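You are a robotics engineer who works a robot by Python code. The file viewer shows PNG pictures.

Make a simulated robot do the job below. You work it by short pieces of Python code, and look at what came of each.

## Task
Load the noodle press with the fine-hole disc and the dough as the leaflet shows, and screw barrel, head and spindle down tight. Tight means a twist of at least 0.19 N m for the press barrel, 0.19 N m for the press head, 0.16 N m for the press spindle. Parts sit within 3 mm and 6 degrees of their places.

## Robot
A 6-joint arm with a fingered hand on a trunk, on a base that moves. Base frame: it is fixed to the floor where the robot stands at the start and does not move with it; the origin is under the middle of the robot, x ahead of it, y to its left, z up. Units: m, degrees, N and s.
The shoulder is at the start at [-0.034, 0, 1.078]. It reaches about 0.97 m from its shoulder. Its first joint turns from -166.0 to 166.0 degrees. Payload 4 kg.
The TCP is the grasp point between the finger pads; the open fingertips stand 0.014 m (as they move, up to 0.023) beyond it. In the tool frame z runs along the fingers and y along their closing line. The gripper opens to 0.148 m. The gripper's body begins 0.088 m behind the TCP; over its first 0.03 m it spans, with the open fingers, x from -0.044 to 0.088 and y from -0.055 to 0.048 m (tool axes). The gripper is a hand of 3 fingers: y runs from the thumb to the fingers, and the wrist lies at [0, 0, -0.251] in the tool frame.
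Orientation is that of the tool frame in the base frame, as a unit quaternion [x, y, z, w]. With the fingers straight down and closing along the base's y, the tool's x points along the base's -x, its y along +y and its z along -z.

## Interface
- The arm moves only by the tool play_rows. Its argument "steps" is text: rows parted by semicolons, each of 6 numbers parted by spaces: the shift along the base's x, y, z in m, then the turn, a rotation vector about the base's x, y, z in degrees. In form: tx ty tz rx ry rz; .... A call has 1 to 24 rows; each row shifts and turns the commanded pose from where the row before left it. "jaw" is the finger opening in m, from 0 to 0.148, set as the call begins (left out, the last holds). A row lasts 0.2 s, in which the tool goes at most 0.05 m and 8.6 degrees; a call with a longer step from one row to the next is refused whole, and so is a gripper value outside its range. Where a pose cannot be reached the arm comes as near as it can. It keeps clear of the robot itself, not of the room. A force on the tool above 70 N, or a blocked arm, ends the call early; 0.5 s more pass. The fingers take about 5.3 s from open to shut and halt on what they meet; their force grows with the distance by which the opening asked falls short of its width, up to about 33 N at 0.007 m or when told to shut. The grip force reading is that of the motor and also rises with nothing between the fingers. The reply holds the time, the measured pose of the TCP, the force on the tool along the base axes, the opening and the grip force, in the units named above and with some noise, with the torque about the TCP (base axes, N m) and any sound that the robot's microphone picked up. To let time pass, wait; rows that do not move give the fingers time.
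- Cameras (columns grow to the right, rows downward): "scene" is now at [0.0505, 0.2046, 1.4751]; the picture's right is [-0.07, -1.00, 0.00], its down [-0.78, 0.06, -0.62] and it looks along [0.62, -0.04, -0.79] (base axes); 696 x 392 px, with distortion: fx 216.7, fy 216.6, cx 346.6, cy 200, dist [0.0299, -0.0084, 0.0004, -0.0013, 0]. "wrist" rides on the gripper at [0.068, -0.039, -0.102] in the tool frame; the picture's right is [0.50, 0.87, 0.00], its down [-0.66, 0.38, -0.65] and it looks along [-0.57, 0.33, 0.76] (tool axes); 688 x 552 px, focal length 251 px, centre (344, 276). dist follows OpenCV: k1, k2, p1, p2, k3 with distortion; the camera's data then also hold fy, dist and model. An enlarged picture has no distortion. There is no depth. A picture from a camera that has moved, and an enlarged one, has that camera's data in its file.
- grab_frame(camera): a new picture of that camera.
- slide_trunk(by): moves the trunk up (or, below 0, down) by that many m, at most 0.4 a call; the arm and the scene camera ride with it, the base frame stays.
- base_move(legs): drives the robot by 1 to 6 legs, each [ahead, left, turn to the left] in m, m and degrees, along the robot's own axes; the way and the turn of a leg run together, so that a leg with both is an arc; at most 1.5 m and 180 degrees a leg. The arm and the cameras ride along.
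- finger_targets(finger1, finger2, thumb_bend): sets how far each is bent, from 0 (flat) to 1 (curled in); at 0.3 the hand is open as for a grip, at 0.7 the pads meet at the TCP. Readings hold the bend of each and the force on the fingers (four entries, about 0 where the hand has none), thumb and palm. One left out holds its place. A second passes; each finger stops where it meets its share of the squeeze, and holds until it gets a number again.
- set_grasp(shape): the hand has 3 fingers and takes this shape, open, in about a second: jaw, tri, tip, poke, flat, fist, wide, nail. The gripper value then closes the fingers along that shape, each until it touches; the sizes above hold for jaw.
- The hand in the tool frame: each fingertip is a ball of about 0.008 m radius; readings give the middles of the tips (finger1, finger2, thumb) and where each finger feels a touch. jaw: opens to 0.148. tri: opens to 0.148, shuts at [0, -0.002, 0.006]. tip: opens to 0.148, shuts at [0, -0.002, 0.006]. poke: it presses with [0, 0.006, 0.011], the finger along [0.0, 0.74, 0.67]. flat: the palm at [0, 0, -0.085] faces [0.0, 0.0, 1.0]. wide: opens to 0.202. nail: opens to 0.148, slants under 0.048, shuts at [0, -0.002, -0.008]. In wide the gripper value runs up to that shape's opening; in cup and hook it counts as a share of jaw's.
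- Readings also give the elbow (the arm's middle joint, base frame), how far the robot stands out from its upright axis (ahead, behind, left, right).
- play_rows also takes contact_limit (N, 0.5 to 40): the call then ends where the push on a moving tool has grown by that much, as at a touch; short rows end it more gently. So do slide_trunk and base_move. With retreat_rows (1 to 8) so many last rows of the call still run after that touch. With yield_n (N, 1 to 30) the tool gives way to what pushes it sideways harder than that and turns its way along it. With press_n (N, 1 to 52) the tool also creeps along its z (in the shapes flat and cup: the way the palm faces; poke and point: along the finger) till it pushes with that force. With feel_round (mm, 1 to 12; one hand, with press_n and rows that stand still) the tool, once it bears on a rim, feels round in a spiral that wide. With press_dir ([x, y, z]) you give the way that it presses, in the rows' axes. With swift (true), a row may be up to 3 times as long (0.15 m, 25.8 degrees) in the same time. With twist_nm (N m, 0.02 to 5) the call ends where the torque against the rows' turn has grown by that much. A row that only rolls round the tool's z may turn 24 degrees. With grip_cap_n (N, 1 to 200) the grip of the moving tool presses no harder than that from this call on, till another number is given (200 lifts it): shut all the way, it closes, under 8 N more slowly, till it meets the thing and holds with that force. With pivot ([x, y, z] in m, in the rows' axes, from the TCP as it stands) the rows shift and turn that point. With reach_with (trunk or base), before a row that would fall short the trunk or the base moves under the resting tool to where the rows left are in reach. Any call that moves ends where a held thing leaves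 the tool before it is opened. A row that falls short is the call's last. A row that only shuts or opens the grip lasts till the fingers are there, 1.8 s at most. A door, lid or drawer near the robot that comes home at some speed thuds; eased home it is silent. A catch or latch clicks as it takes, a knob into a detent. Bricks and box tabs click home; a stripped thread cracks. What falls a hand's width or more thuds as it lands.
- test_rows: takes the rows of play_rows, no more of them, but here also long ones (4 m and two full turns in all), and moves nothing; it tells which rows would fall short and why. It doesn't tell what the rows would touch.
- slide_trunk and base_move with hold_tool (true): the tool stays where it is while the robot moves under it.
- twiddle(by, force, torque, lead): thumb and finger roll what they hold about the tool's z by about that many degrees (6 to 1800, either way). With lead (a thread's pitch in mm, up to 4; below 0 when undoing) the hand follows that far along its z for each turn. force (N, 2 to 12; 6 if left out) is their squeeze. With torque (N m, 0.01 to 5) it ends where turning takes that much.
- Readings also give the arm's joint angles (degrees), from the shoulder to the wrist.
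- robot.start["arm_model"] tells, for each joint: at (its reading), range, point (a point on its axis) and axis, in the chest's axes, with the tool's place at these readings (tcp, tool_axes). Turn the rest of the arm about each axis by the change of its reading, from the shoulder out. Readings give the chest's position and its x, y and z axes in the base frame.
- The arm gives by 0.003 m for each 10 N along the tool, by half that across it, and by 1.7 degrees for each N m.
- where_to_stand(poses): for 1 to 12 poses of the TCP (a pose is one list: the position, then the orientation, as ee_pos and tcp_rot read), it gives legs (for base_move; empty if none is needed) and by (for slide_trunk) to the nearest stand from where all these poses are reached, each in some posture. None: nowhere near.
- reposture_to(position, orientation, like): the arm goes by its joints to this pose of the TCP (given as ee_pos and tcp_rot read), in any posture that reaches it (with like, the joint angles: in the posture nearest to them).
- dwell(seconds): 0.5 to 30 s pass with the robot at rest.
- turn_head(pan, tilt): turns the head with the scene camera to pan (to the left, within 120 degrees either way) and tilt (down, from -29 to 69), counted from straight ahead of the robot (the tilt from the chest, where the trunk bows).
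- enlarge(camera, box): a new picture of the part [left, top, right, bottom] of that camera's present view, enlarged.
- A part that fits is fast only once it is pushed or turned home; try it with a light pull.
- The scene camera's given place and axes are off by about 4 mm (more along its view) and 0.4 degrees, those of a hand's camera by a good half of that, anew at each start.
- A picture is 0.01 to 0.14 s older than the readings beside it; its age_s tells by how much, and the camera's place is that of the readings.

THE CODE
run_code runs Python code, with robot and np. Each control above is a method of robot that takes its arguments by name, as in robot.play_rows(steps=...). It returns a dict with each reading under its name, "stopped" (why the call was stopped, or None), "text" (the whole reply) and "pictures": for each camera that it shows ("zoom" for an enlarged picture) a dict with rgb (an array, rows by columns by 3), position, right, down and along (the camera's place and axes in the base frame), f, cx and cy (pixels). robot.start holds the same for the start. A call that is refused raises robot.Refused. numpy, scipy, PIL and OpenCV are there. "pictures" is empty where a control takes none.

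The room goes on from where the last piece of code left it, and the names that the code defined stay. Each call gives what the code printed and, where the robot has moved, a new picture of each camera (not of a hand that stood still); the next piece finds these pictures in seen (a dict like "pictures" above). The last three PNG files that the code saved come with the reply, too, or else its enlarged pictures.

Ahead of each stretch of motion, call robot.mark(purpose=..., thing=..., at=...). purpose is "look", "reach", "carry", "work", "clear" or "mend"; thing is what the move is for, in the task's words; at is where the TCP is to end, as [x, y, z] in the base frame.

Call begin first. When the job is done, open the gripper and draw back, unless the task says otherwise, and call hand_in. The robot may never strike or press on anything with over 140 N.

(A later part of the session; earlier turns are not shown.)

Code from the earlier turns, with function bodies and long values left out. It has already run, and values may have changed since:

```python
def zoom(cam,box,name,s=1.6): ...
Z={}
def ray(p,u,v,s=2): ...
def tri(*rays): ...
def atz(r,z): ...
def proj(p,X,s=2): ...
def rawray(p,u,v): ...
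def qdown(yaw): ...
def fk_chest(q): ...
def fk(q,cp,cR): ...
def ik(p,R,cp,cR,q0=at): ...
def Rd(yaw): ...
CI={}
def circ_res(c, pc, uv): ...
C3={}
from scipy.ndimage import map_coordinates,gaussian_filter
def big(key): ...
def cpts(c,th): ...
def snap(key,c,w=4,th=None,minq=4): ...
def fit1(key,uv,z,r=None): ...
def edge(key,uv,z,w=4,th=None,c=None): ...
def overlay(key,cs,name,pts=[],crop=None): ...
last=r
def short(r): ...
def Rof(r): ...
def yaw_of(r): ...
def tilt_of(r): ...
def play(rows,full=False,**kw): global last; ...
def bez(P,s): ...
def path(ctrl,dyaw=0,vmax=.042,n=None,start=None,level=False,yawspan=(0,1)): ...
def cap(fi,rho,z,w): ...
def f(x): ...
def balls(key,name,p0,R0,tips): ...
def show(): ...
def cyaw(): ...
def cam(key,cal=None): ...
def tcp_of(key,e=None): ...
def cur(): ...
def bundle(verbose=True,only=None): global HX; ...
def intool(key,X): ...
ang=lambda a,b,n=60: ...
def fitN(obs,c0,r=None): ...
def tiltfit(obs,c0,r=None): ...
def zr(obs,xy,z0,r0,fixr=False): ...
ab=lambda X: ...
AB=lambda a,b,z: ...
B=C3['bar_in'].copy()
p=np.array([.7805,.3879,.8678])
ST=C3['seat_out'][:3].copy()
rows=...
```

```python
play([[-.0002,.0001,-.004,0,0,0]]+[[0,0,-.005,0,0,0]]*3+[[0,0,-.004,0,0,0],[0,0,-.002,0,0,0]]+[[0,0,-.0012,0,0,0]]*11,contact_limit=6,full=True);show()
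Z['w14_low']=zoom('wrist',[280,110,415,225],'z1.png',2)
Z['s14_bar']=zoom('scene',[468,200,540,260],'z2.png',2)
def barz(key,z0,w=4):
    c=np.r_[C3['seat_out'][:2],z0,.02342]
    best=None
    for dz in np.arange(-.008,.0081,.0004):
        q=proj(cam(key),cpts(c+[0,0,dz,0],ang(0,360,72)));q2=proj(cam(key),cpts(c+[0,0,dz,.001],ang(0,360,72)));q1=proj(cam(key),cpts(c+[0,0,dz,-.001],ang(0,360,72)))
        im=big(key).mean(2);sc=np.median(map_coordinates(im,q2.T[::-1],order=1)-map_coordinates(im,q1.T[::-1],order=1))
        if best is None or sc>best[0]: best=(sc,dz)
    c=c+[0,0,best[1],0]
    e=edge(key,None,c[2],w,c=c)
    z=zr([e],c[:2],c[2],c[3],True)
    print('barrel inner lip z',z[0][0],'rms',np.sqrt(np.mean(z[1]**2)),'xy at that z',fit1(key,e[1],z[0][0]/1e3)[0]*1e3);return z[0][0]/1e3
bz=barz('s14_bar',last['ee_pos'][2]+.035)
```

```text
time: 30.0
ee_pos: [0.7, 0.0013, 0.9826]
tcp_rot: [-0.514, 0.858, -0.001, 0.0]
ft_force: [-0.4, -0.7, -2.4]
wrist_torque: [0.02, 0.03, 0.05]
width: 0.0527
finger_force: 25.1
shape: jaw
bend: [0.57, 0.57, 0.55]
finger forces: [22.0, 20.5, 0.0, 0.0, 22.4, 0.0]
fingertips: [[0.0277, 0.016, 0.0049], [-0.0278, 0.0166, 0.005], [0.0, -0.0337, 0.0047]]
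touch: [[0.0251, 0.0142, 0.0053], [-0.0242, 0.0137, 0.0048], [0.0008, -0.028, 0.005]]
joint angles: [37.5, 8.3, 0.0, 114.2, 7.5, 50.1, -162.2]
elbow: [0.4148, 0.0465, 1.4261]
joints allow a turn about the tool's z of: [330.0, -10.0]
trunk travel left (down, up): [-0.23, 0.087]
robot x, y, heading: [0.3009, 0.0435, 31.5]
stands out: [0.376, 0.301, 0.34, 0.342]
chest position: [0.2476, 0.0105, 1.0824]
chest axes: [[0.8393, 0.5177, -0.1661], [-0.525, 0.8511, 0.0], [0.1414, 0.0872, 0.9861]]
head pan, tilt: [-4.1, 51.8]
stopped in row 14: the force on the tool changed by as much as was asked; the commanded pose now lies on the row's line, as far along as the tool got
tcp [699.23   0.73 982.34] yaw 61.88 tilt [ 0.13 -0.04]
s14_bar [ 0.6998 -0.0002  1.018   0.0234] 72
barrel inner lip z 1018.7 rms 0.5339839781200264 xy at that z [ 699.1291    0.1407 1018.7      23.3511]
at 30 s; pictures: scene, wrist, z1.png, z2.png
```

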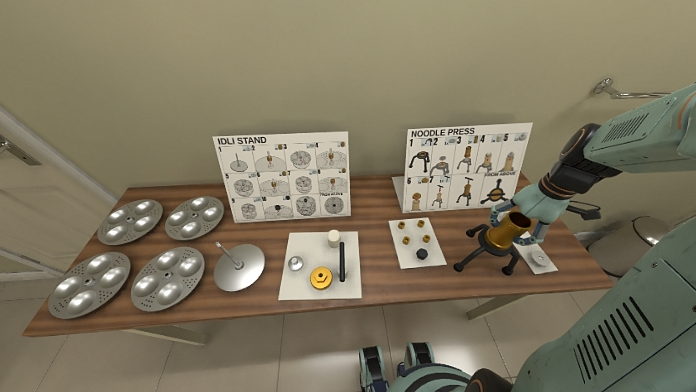

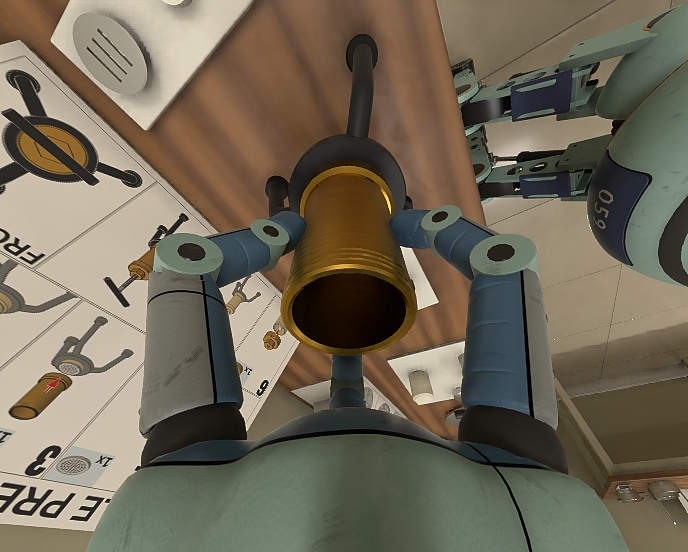

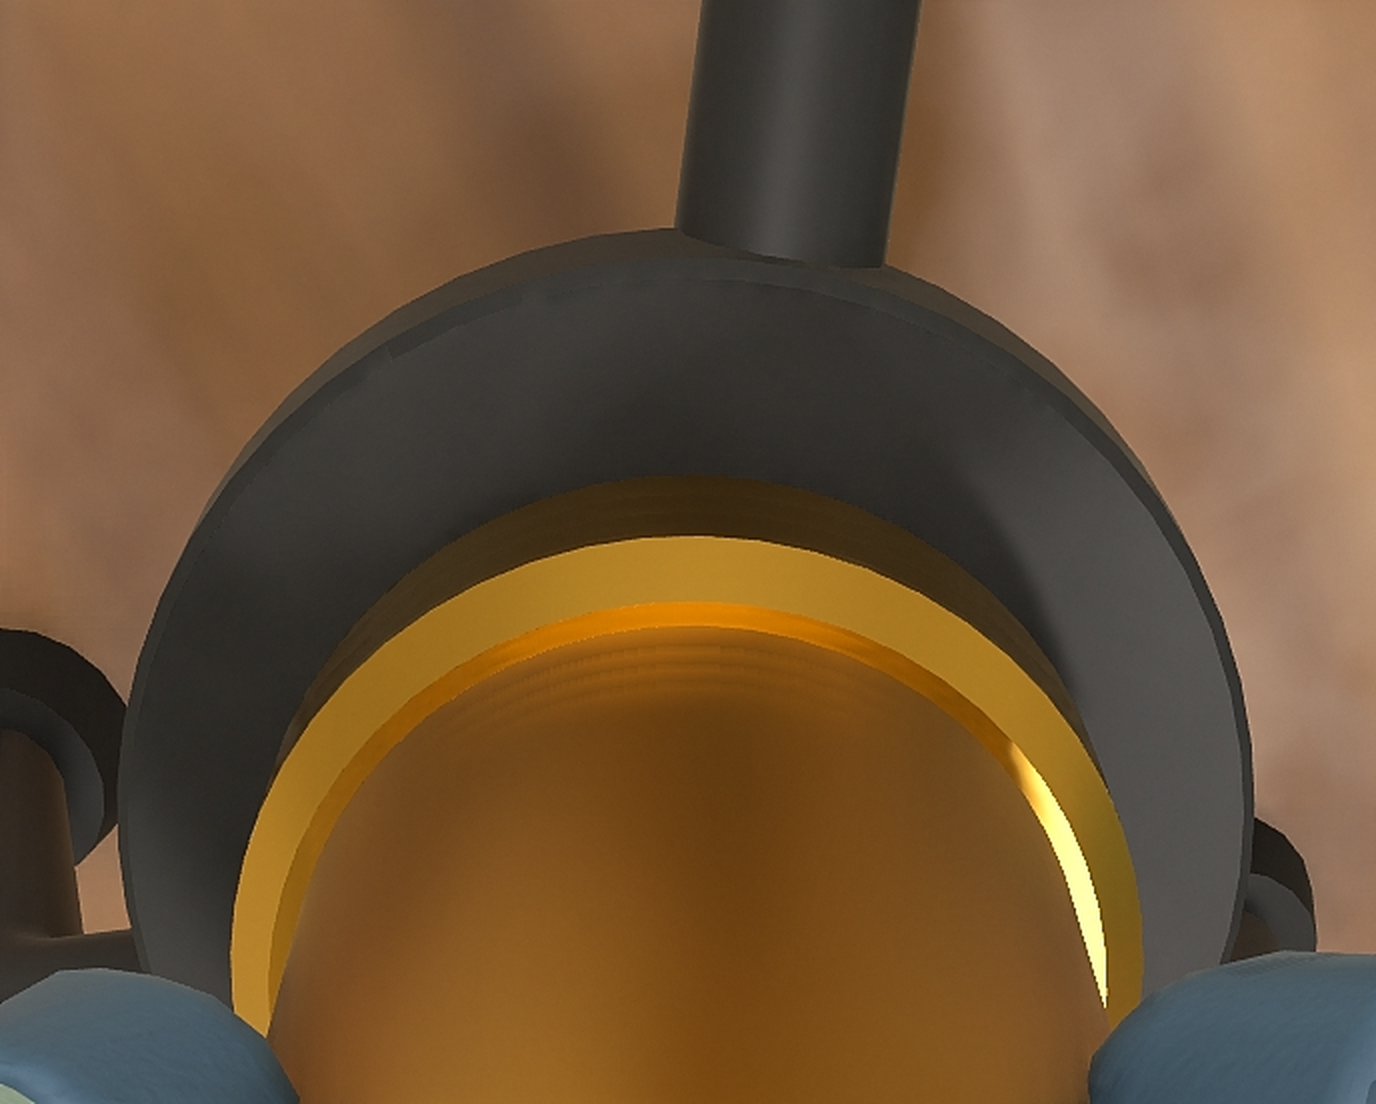

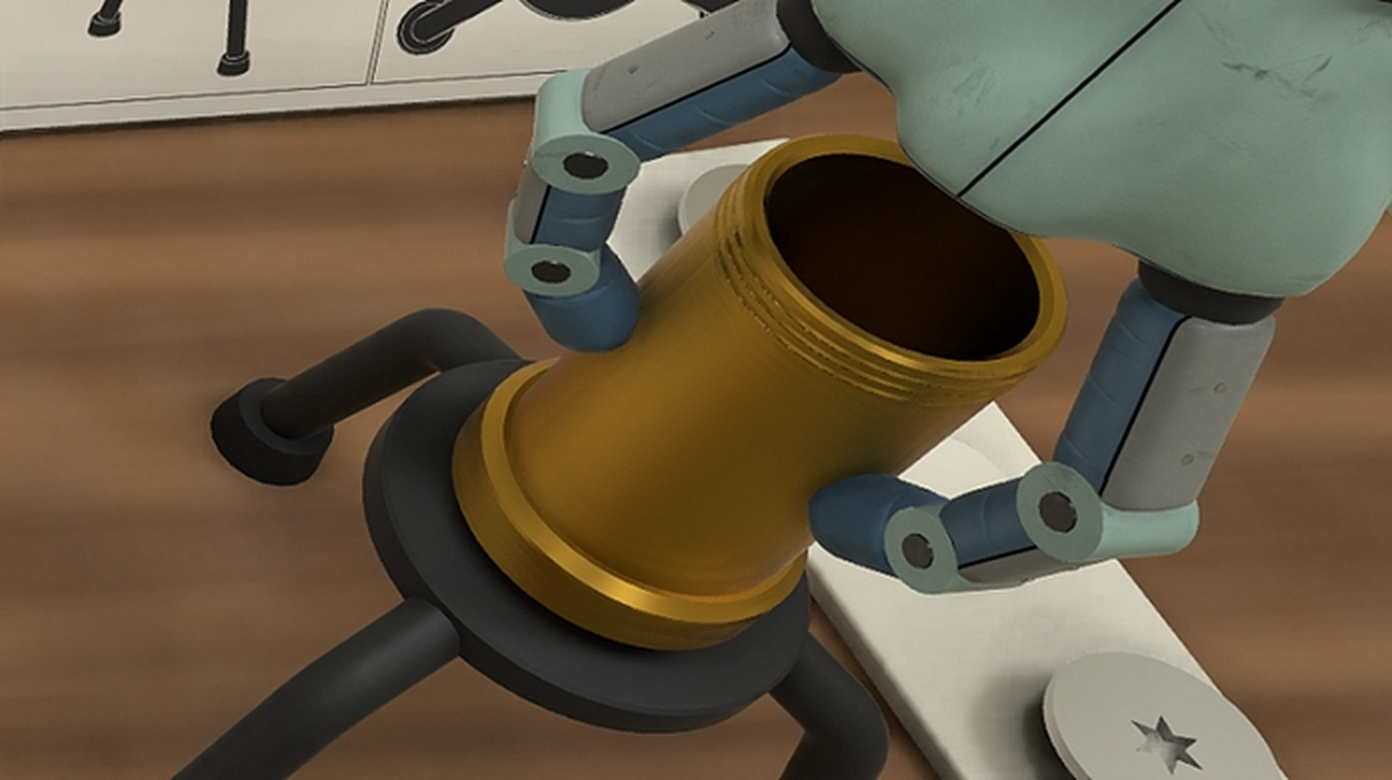

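```python
robot.mark(purpose="work",thing="press barrel",at=[0.699,0.0,0.977])
play([[0,0,0,0,0,-6]]+[[0,0,0,0,0,-12]]*9+[[0,0,0,0,0,-6]],press_n=3,twist_nm=0.22,grip_cap_n=16,full=True);show()
Z['s15_bar']=zoom('scene',[468,200,540,260],'z2.png',2)
bz=barz('s15_bar',bz)
```

```text
time: 32.8
ee_pos: [0.7003, -0.0008, 0.9817]
tcp_rot: [0.489, 0.872, 0.0, 0.002]
ft_force: [1.2, -2.4, 0.4]
wrist_torque: [-0.02, -0.04, 0.05]
width: 0.053
finger_force: 15.9
shape: jaw
bend: [0.57, 0.57, 0.55]
finger forces: [14.4, 14.0, 0.1, 0.0, 15.6, 0.0]
fingertips: [[0.0277, 0.016, 0.0049], [-0.0278, 0.0166, 0.005], [0.0, -0.0337, 0.0047]]
touch: [[0.0247, 0.0134, 0.005], [-0.0234, 0.0139, 0.0054], [-0.0003, -0.0278, 0.0046]]
joint angles: [37.6, 8.3, 0.0, 114.3, 7.5, 49.8, -41.9]
elbow: [0.4148, 0.0465, 1.4261]
joints allow a turn about the tool's z of: [210.0, -130.0]
trunk travel left (down, up): [-0.23, 0.087]
robot x, y, heading: [0.3009, 0.0435, 31.5]
stands out: [0.376, 0.301, 0.339, 0.313]
chest position: [0.2477, 0.0101, 1.0825]
chest axes: [[0.8393, 0.5177, -0.166], [-0.5249, 0.8511, 0.0004], [0.1415, 0.0868, 0.9861]]
head pan, tilt: [-4.1, 51.8]
tcp [699.02   0.23 981.67] yaw -58.51 tilt [ 0.16 -0.12]
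s15_bar [ 0.6998 -0.0002  1.0171  0.0234] 73
barrel inner lip z 1017.8 rms 0.476430793893366 xy at that z [ 699.1363    0.1508 1017.8      23.3653]
at 33 s; pictures: scene, wrist, z2.png
```

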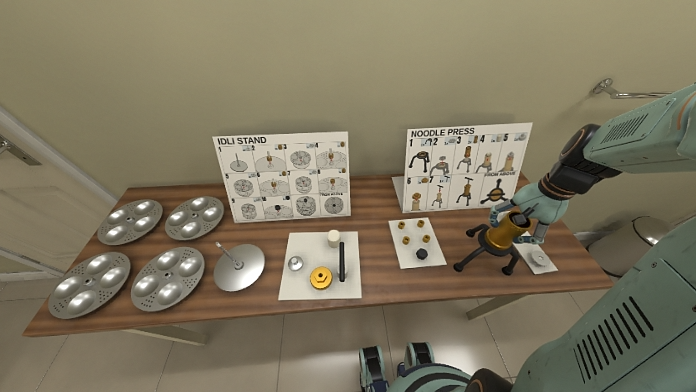

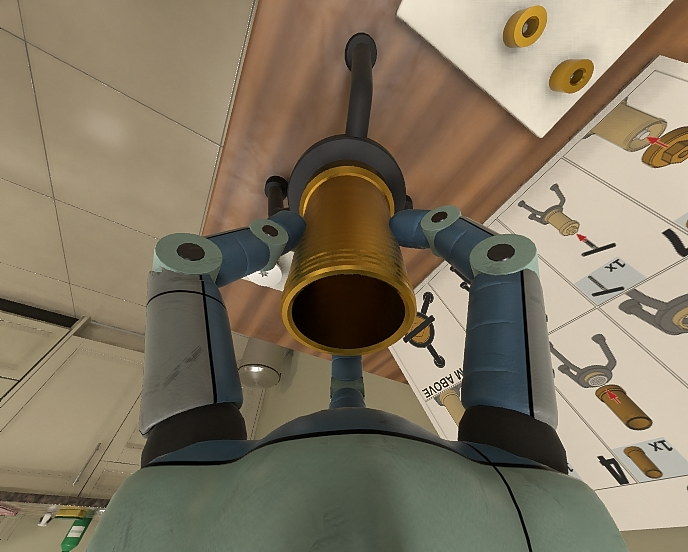

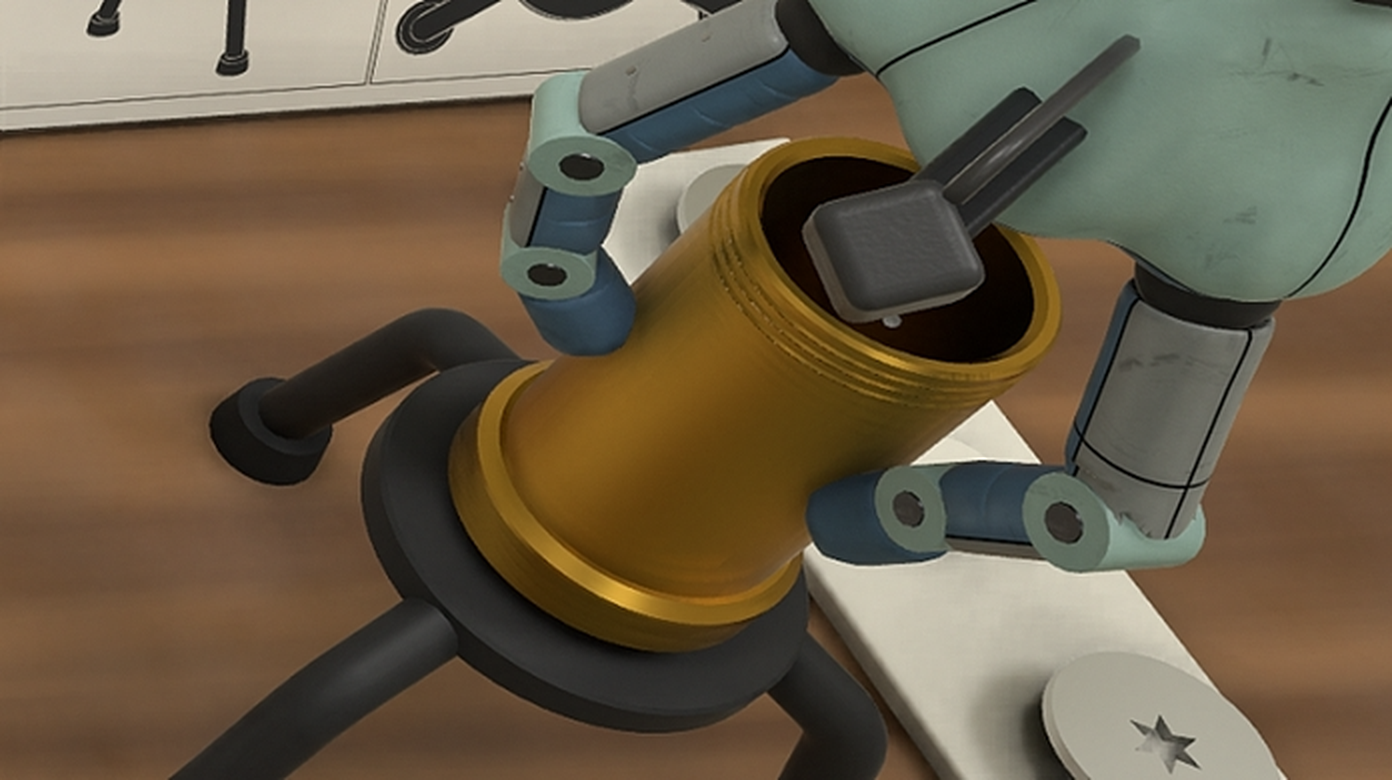

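```python
def turnrows(total,step,pitch=0,ramp=True):
    n=int(np.ceil(abs(total)/step))
    w=np.ones(n) if not ramp else np.r_[.5,np.ones(n-1),.5]
    a=total*w/w.sum()
    return [[0,0,pitch*x/360,0,0,x] for x in a]
play(turnrows(-204,15,.003),press_n=3,twist_nm=0.22);show()
Z['s16_bar']=zoom('scene',[450,200,540,280],'z2.png',2)
bz=barz('s16_bar',bz)
```

```text
t 36.2 stop None pos [0.6987, -0.0008, 0.9806] yaw/tilt 97.7 [-0.16 -0.01] F [-0.7, -0.3, -2.7] T [0.04, 0.01, 0.05] w 0.053 ff 16.3 q7 162.1
tcp [697.95   0.63 980.8 ] yaw 97.61 tilt [-0.22  0.02]
s16_bar [0.6989 0.0003 1.0162 0.0233] 55
barrel inner lip z 1015.9 rms 0.5829392608309907 xy at that z [ 699.1844    0.1375 1015.9      23.3004]
at 36 s; pictures: scene, wrist, z2.png
```

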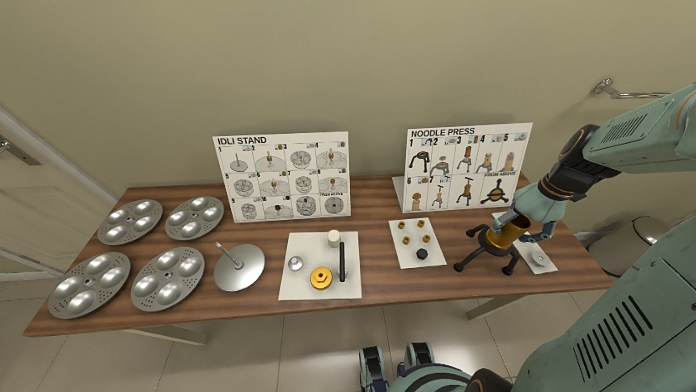

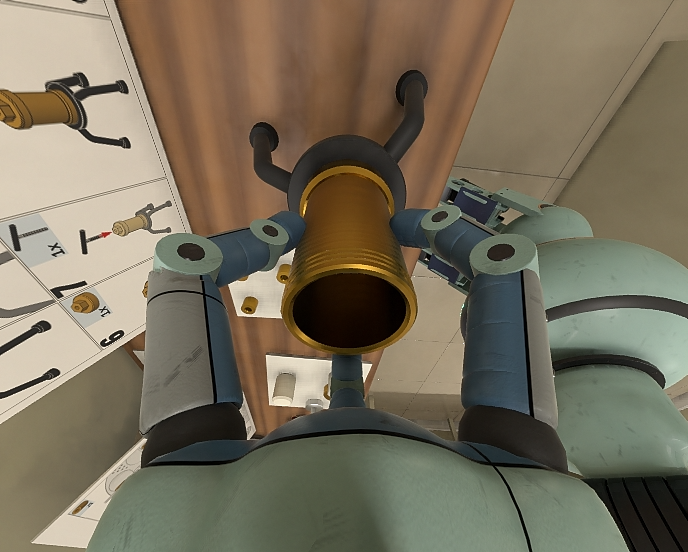

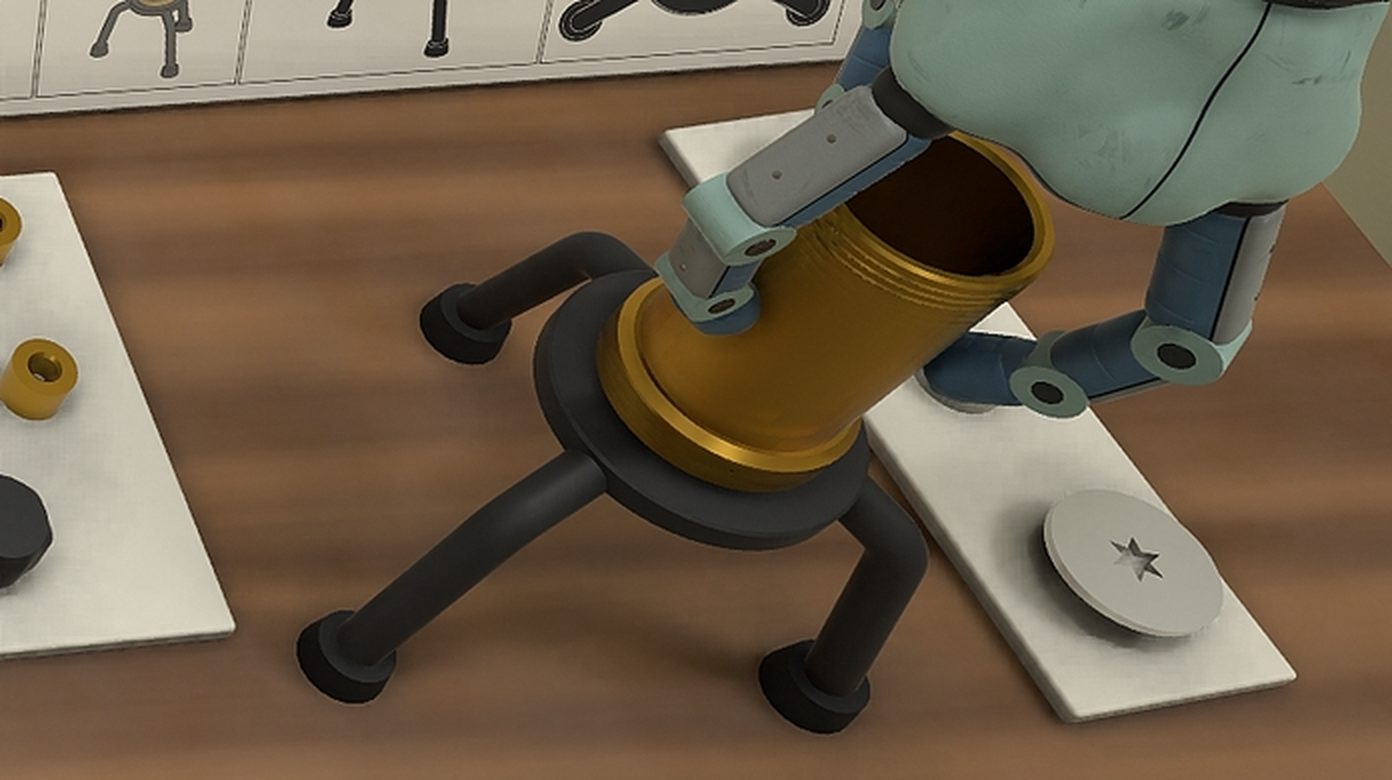

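```python
play([[0]*6],jaw=0.068)
play(turnrows(324,23.5))
play([[0]*6]*3,jaw=0.045,grip_cap_n=11);print(last['mean force'])
play(turnrows(-230,10,.003),press_n=2,twist_nm=0.20,full=True);show()
Z['s17_bar']=zoom('scene',[450,200,540,280],'z2.png',2)
bz=barz('s17_bar',bz)
```

```text
t 37.3 stop None pos [0.6993, 0.0003, 0.9801] yaw/tilt 97.54 [-0.16 -0.01] F [0.1, -0.8, -0.3] T [0.0, -0.01, 0.0] w 0.0681 ff 0.1 q7 162.0
t 40.8 stop None pos [0.6996, 0.0004, 0.9804] yaw/tilt 61.85 [-0.02  0.26] F [-0.2, 0.1, -0.5] T [0.03, 0.0, 0.0] w 0.0675 ff 0.1 q7 -162.6
t 42.3 stop None pos [0.7009, 0.0007, 0.9796] yaw/tilt 61.44 [0.08 0.31] F [0.4, -0.2, 0.5] T [0.0, -0.02, -0.01] w 0.0514 ff 11.0 q7 -162.3
[0.39, -0.17, 0.06]
time: 47.6
ee_pos: [0.7004, 0.0003, 0.9767]
tcp_rot: [0.995, 0.1, -0.002, 0.0]
ft_force: [-3.4, -1.5, 1.5]
wrist_torque: [0.0, 0.05, 0.05]
width: 0.0511
finger_force: 10.6
shape: jaw
bend: [0.56, 0.57, 0.56]
finger forces: [9.2, 10.0, 0.0, 0.1, 10.0, 0.0]
fingertips: [[0.0296, 0.0179, 0.005], [-0.0292, 0.0161, 0.0054], [0.0006, -0.0328, 0.0058]]
touch: [[0.0238, 0.014, 0.005], [-0.024, 0.0138, 0.0049], [0.0007, -0.0288, 0.0057]]
joint angles: [37.5, 8.9, 0.0, 114.3, 7.7, 49.6, 68.0]
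elbow: [0.4172, 0.048, 1.4242]
joints allow a turn about the tool's z of: [100.0, -240.0]
trunk travel left (down, up): [-0.23, 0.087]
robot x, y, heading: [0.3009, 0.0435, 31.5]
stands out: [0.423, 0.301, 0.34, 0.308]
chest position: [0.2474, 0.0103, 1.0824]
chest axes: [[0.8394, 0.5177, -0.1658], [-0.5249, 0.8511, 0.0], [0.1411, 0.087, 0.9862]]
head pan, tilt: [-4.1, 51.8]
tcp [699.35  -0.87 977.67] yaw -168.51 tilt [-0.3   0.04]
s17_bar [0.699  0.0002 1.0143 0.0233] 78
barrel inner lip z 1014.1 rms 0.41355246465913004 xy at that z [ 699.1784    0.0924 1014.1      23.3499]
at 48 s; pictures: scene, wrist, z2.png
```

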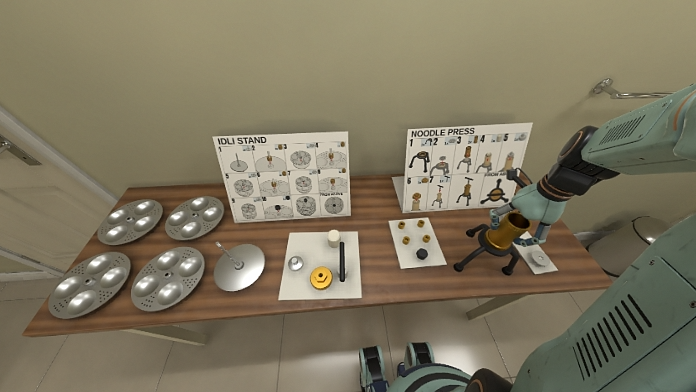

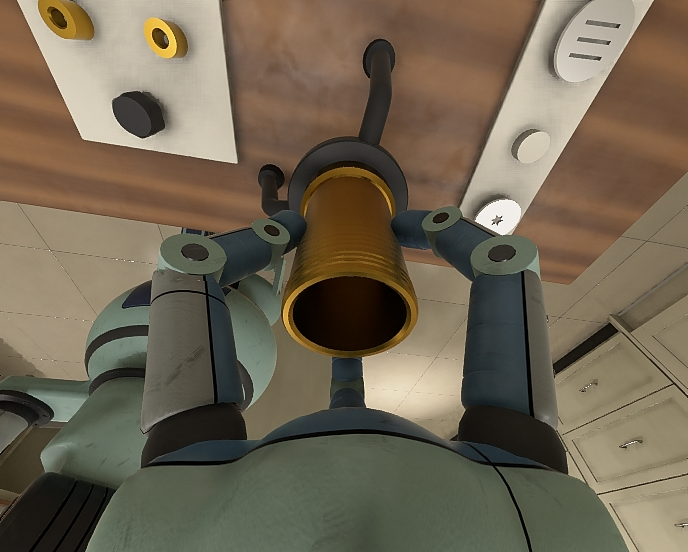

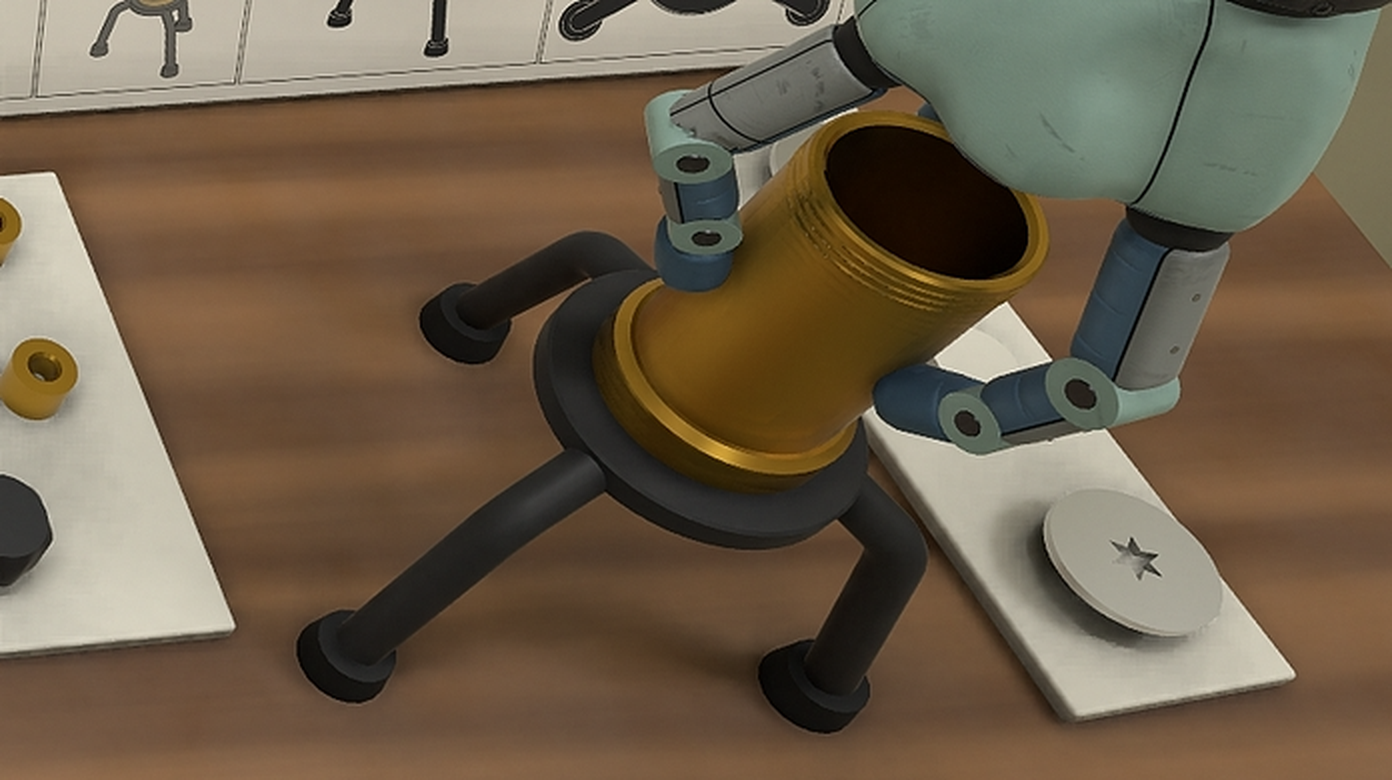

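```python
play(turnrows(-96,8,.003),press_n=2,twist_nm=0.18,full=True);show()
Z['s18_bar']=zoom('scene',[450,200,540,280],'z2.png',2)
bz=barz('s18_bar',bz)
```

```text
time: 50.8
ee_pos: [0.7003, -0.0007, 0.9759]
tcp_rot: [0.74, -0.672, -0.001, 0.0]
ft_force: [0.9, 0.2, -0.1]
wrist_torque: [0.03, -0.06, 0.02]
width: 0.0511
finger_force: 11.2
shape: jaw
bend: [0.56, 0.57, 0.56]
finger forces: [10.3, 8.6, 0.0, 0.1, 10.6, 0.0]
fingertips: [[0.0287, 0.0158, 0.0047], [-0.0283, 0.0163, 0.0057], [0.0006, -0.0328, 0.0058]]
touch: [[0.0249, 0.0134, 0.0049], [-0.0233, 0.0136, 0.0054], [0.0008, -0.0287, 0.0062]]
joint angles: [37.6, 8.9, 0.0, 114.5, 7.9, 49.2, 163.9]
elbow: [0.4172, 0.0473, 1.4223]
joints allow a turn about the tool's z of: [10.0, -330.0]
trunk travel left (down, up): [-0.23, 0.087]
robot x, y, heading: [0.3009, 0.0435, 31.5]
stands out: [0.386, 0.301, 0.34, 0.355]
chest position: [0.2476, 0.0105, 1.0824]
chest axes: [[0.8393, 0.5177, -0.1661], [-0.525, 0.8511, 0.0], [0.1413, 0.0872, 0.9861]]
head pan, tilt: [-4.1, 51.8]
tcp [698.78   0.7  976.16] yaw 95.49 tilt [0.   0.15]
s18_bar [0.6986 0.0004 1.0137 0.0233] 59
barrel inner lip z 1013.2 rms 0.48660010379874474 xy at that z [ 699.1432    0.0989 1013.2      23.3111]
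at 51 s; pictures: scene, wrist, z2.png
```

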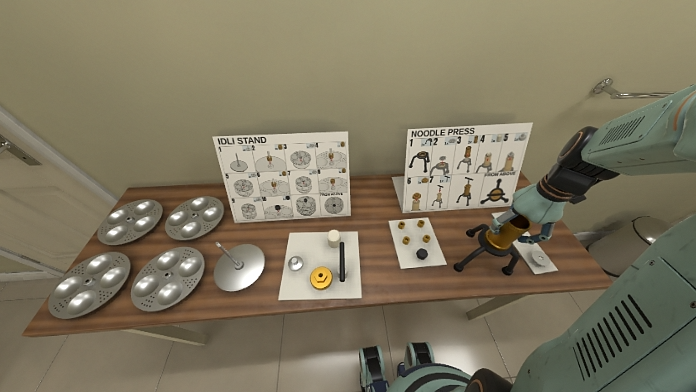

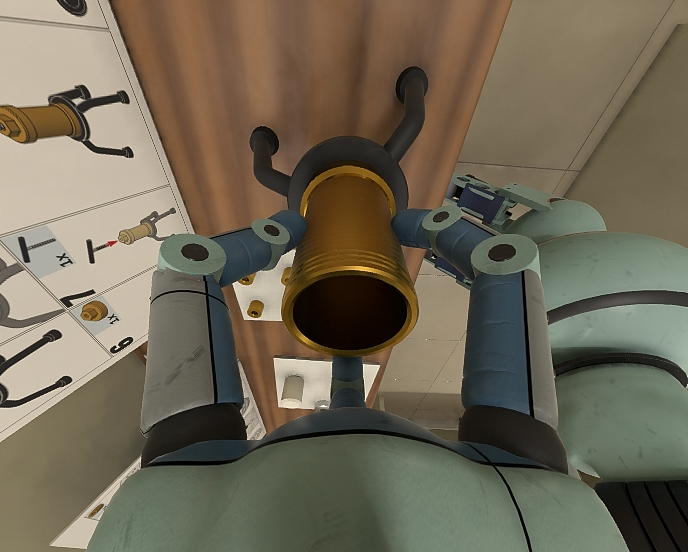

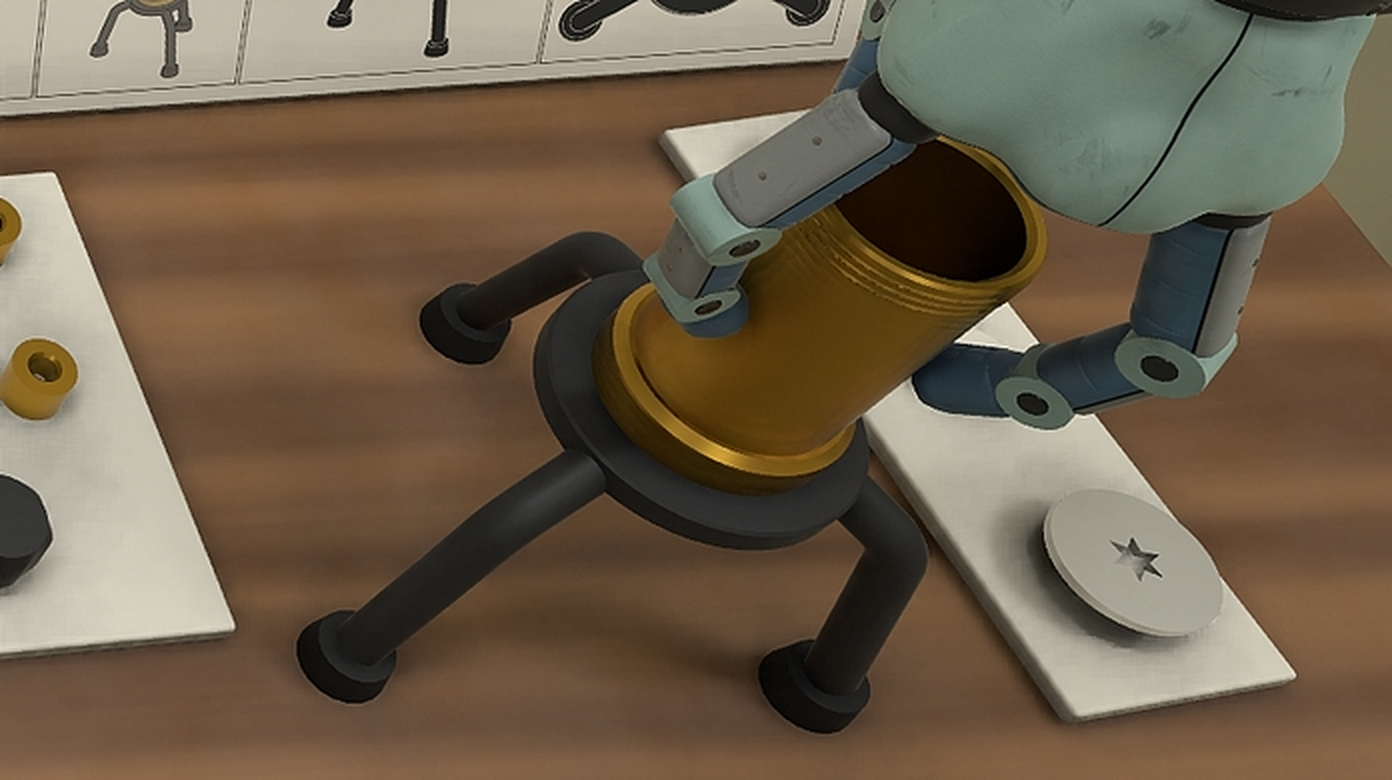

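```python
play([[0]*6],jaw=0.068)
play(turnrows(270,23.5))
play([[0]*6]*3,jaw=0.045,grip_cap_n=12);print(last['mean force'])
play([[0,0,-.003*5/360,0,0,-5]]*24,press_n=3,twist_nm=0.20,full=True);show()
Z['s19_bar']=zoom('scene',[450,200,540,280],'z2.png',2)
bz=barz('s19_bar',bz)
```

```text
t 51.7 stop None pos [0.7002, -0.0007, 0.9757] yaw/tilt 95.51 [-0.08  0.08] F [0.3, -0.8, -0.7] T [-0.03, 0.03, 0.01] w 0.0679 ff 0.1 q7 163.8
t 54.8 stop None pos [0.7001, -0.0, 0.9752] yaw/tilt 6.19 [ 0.01 -0.23] F [-0.5, 0.5, -0.2] T [0.0, 0.02, -0.01] w 0.0683 ff 0.0 q7 -106.3
t 56.3 stop None pos [0.7, -0.0002, 0.9754] yaw/tilt 5.84 [ 0.01 -0.23] F [0.6, -0.4, -0.1] T [-0.02, 0.02, 0.05] w 0.0519 ff 11.6 q7 -106.2
[0.12, -0.1, 0.36]
time: 59.5
ee_pos: [0.698, -0.0025, 0.9735]
tcp_rot: [0.451, 0.893, 0.001, 0.001]
ft_force: [0.9, 0.2, 0.3]
wrist_torque: [0.01, 0.06, 0.14]
width: 0.0522
finger_force: 11.6
shape: jaw
bend: [0.57, 0.57, 0.56]
finger forces: [11.3, 10.5, 0.1, 0.1, 11.6, 0.0]
fingertips: [[0.0295, 0.0159, 0.0054], [-0.0277, 0.0164, 0.0049], [0.0001, -0.0329, 0.0058]]
touch: [[0.0244, 0.0137, 0.0045], [-0.023, 0.0158, 0.0048], [0.0005, -0.0285, 0.0064]]
joint angles: [37.6, 9.0, 0.0, 114.8, 7.7, 48.7, -46.9]
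elbow: [0.4186, 0.0467, 1.4237]
joints allow a turn about the tool's z of: [220.0, -120.0]
trunk travel left (down, up): [-0.23, 0.087]
robot x, y, heading: [0.3009, 0.0435, 31.5]
stands out: [0.376, 0.301, 0.34, 0.311]
chest position: [0.2476, 0.0105, 1.0824]
chest axes: [[0.8393, 0.5177, -0.166], [-0.525, 0.8511, 0.0], [0.1413, 0.0871, 0.9861]]
head pan, tilt: [-4.1, 51.8]
stopped in row 13: the torque grew by the amount asked; the commanded pose is now the measured one
tcp [698.69  -0.22 975.51] yaw -53.53 tilt [ 0.15 -0.05]
s19_bar [0.6986 0.0004 1.0132 0.0233] 62
barrel inner lip z 1012.7 rms 0.38142347983277314 xy at that z [ 699.1455    0.1129 1012.7      23.3638]
at 60 s; pictures: scene, wrist, z2.png
```

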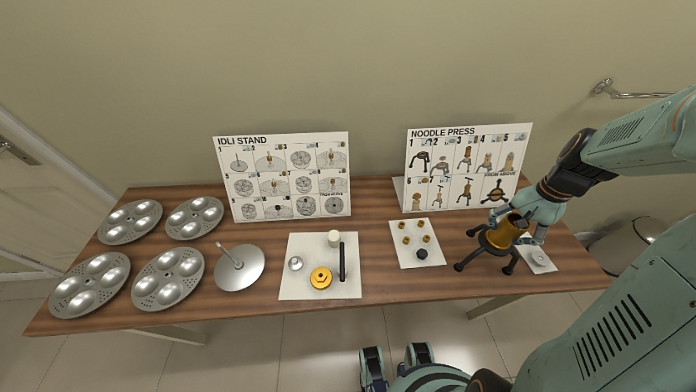

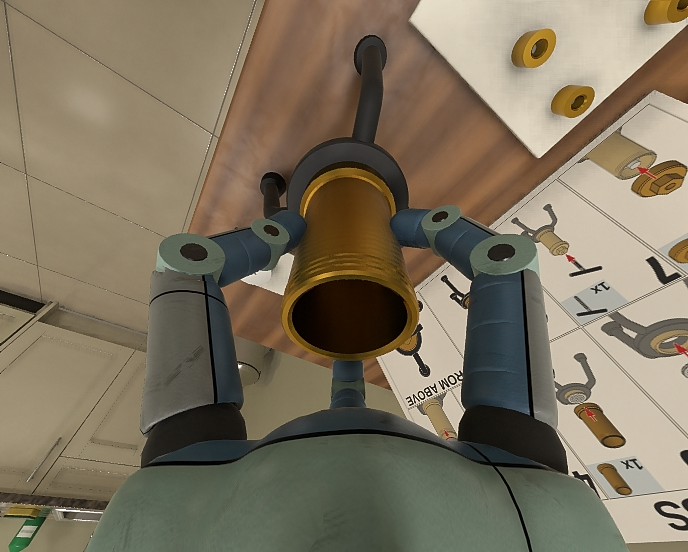

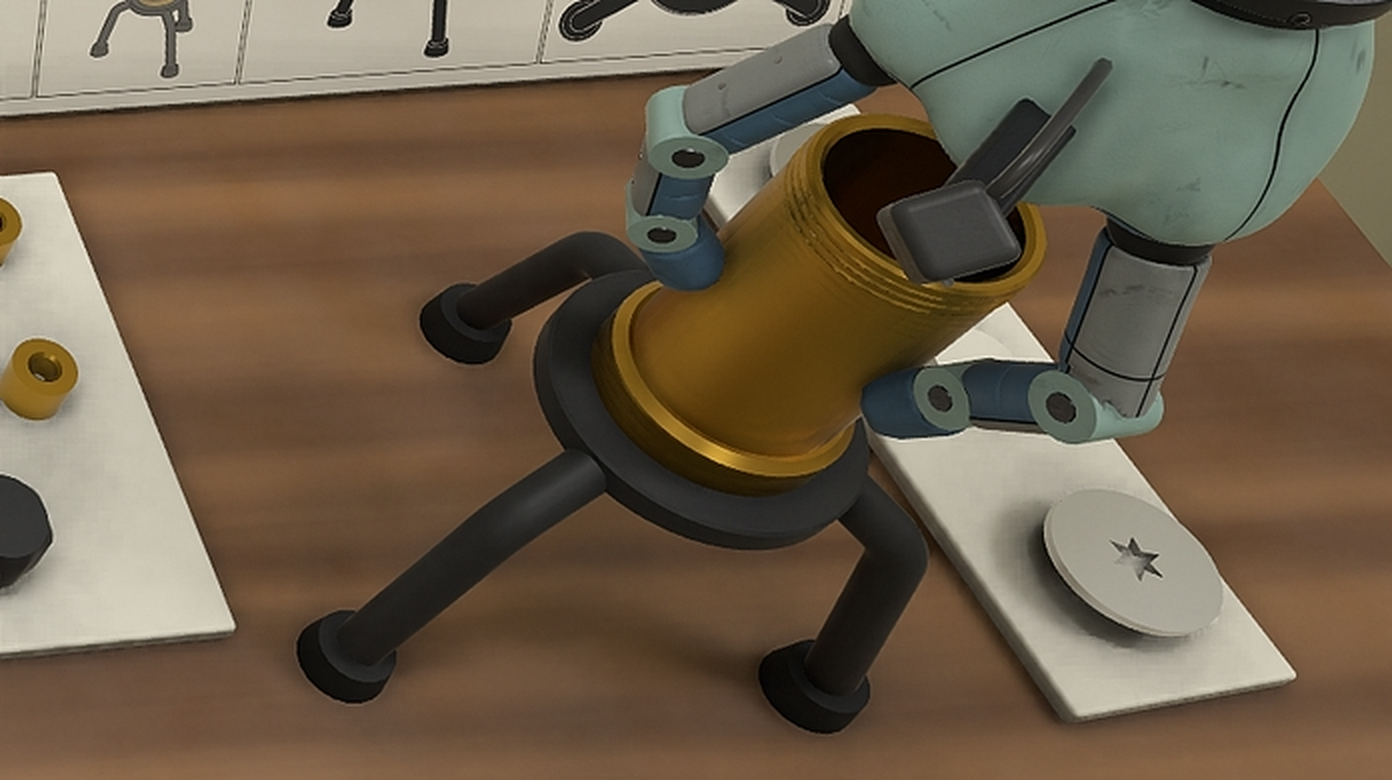

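```python
def snug(goal,step=1.5,nmax=8,pitch=0,**kw):
    for i in range(nmax):
        r=play([[0,0,-pitch*step/360,0,0,-step]],**kw)
        extra=[l for l in r['text'].split('\n') if 'sound' in l or 'heard' in l or 'stopped' in l]
        if extra: print(extra);break
        if r['wrist_torque'][2]>=goal: break
snug(0.29,nmax=5)
print(last['text'])
Z['s20_bar']=zoom('scene',[450,200,540,280],'z2.png',2)
bz=barz('s20_bar',bz)
```

```text
t 60.0 stop None pos [0.6979, -0.0025, 0.9735] yaw/tilt -55.03 [-0.15 -0.05] F [-0.1, -1.3, 0.7] T [0.0, 0.04, 0.25] w 0.0521 ff 11.6 q7 -45.4
t 60.6 stop None pos [0.6979, -0.0025, 0.9735] yaw/tilt -56.62 [-0.21 -0.15] F [-0.3, -1.0, 0.2] T [-0.01, 0.05, 0.32] w 0.0521 ff 11.6 q7 -43.8
time: 60.6
ee_pos: [0.6979, -0.0025, 0.9735]
tcp_rot: [0.474, 0.88, -0.002, -0.001]
ft_force: [-0.3, -1.0, 0.2]
wrist_torque: [-0.01, 0.05, 0.32]
width: 0.0521
finger_force: 11.6
shape: jaw
bend: [0.57, 0.57, 0.56]
finger forces: [11.3, 10.8, 0.1, 0.0, 11.3, 0.1]
fingertips: [[0.0295, 0.0159, 0.0054], [-0.0277, 0.0164, 0.0049], [0.0001, -0.0329, 0.0058]]
touch: [[0.0246, 0.0133, 0.0052], [-0.0237, 0.015, 0.005], [0.0003, -0.0276, 0.0065]]
joint angles: [37.5, 9.2, 0.0, 114.5, 7.6, 49.1, -43.8]
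elbow: [0.4164, 0.0476, 1.4252]
joints allow a turn about the tool's z of: [210.0, -130.0]
trunk travel left (down, up): [-0.23, 0.087]
robot x, y, heading: [0.3009, 0.0435, 31.5]
stands out: [0.377, 0.301, 0.34, 0.312]
chest position: [0.2476, 0.0105, 1.0825]
chest axes: [[0.8393, 0.5177, -0.1661], [-0.525, 0.8511, 0.0], [0.1414, 0.0872, 0.9861]]
head pan, tilt: [-4.1, 51.8]
s20_bar [ 0.6996 -0.0001  1.0123  0.0234] 65
barrel inner lip z 1012.7 rms 0.46160255965161534 xy at that z [ 699.2488    0.1258 1012.7      23.3671]
at 61 s; pictures: scene, wrist, z2.png
```

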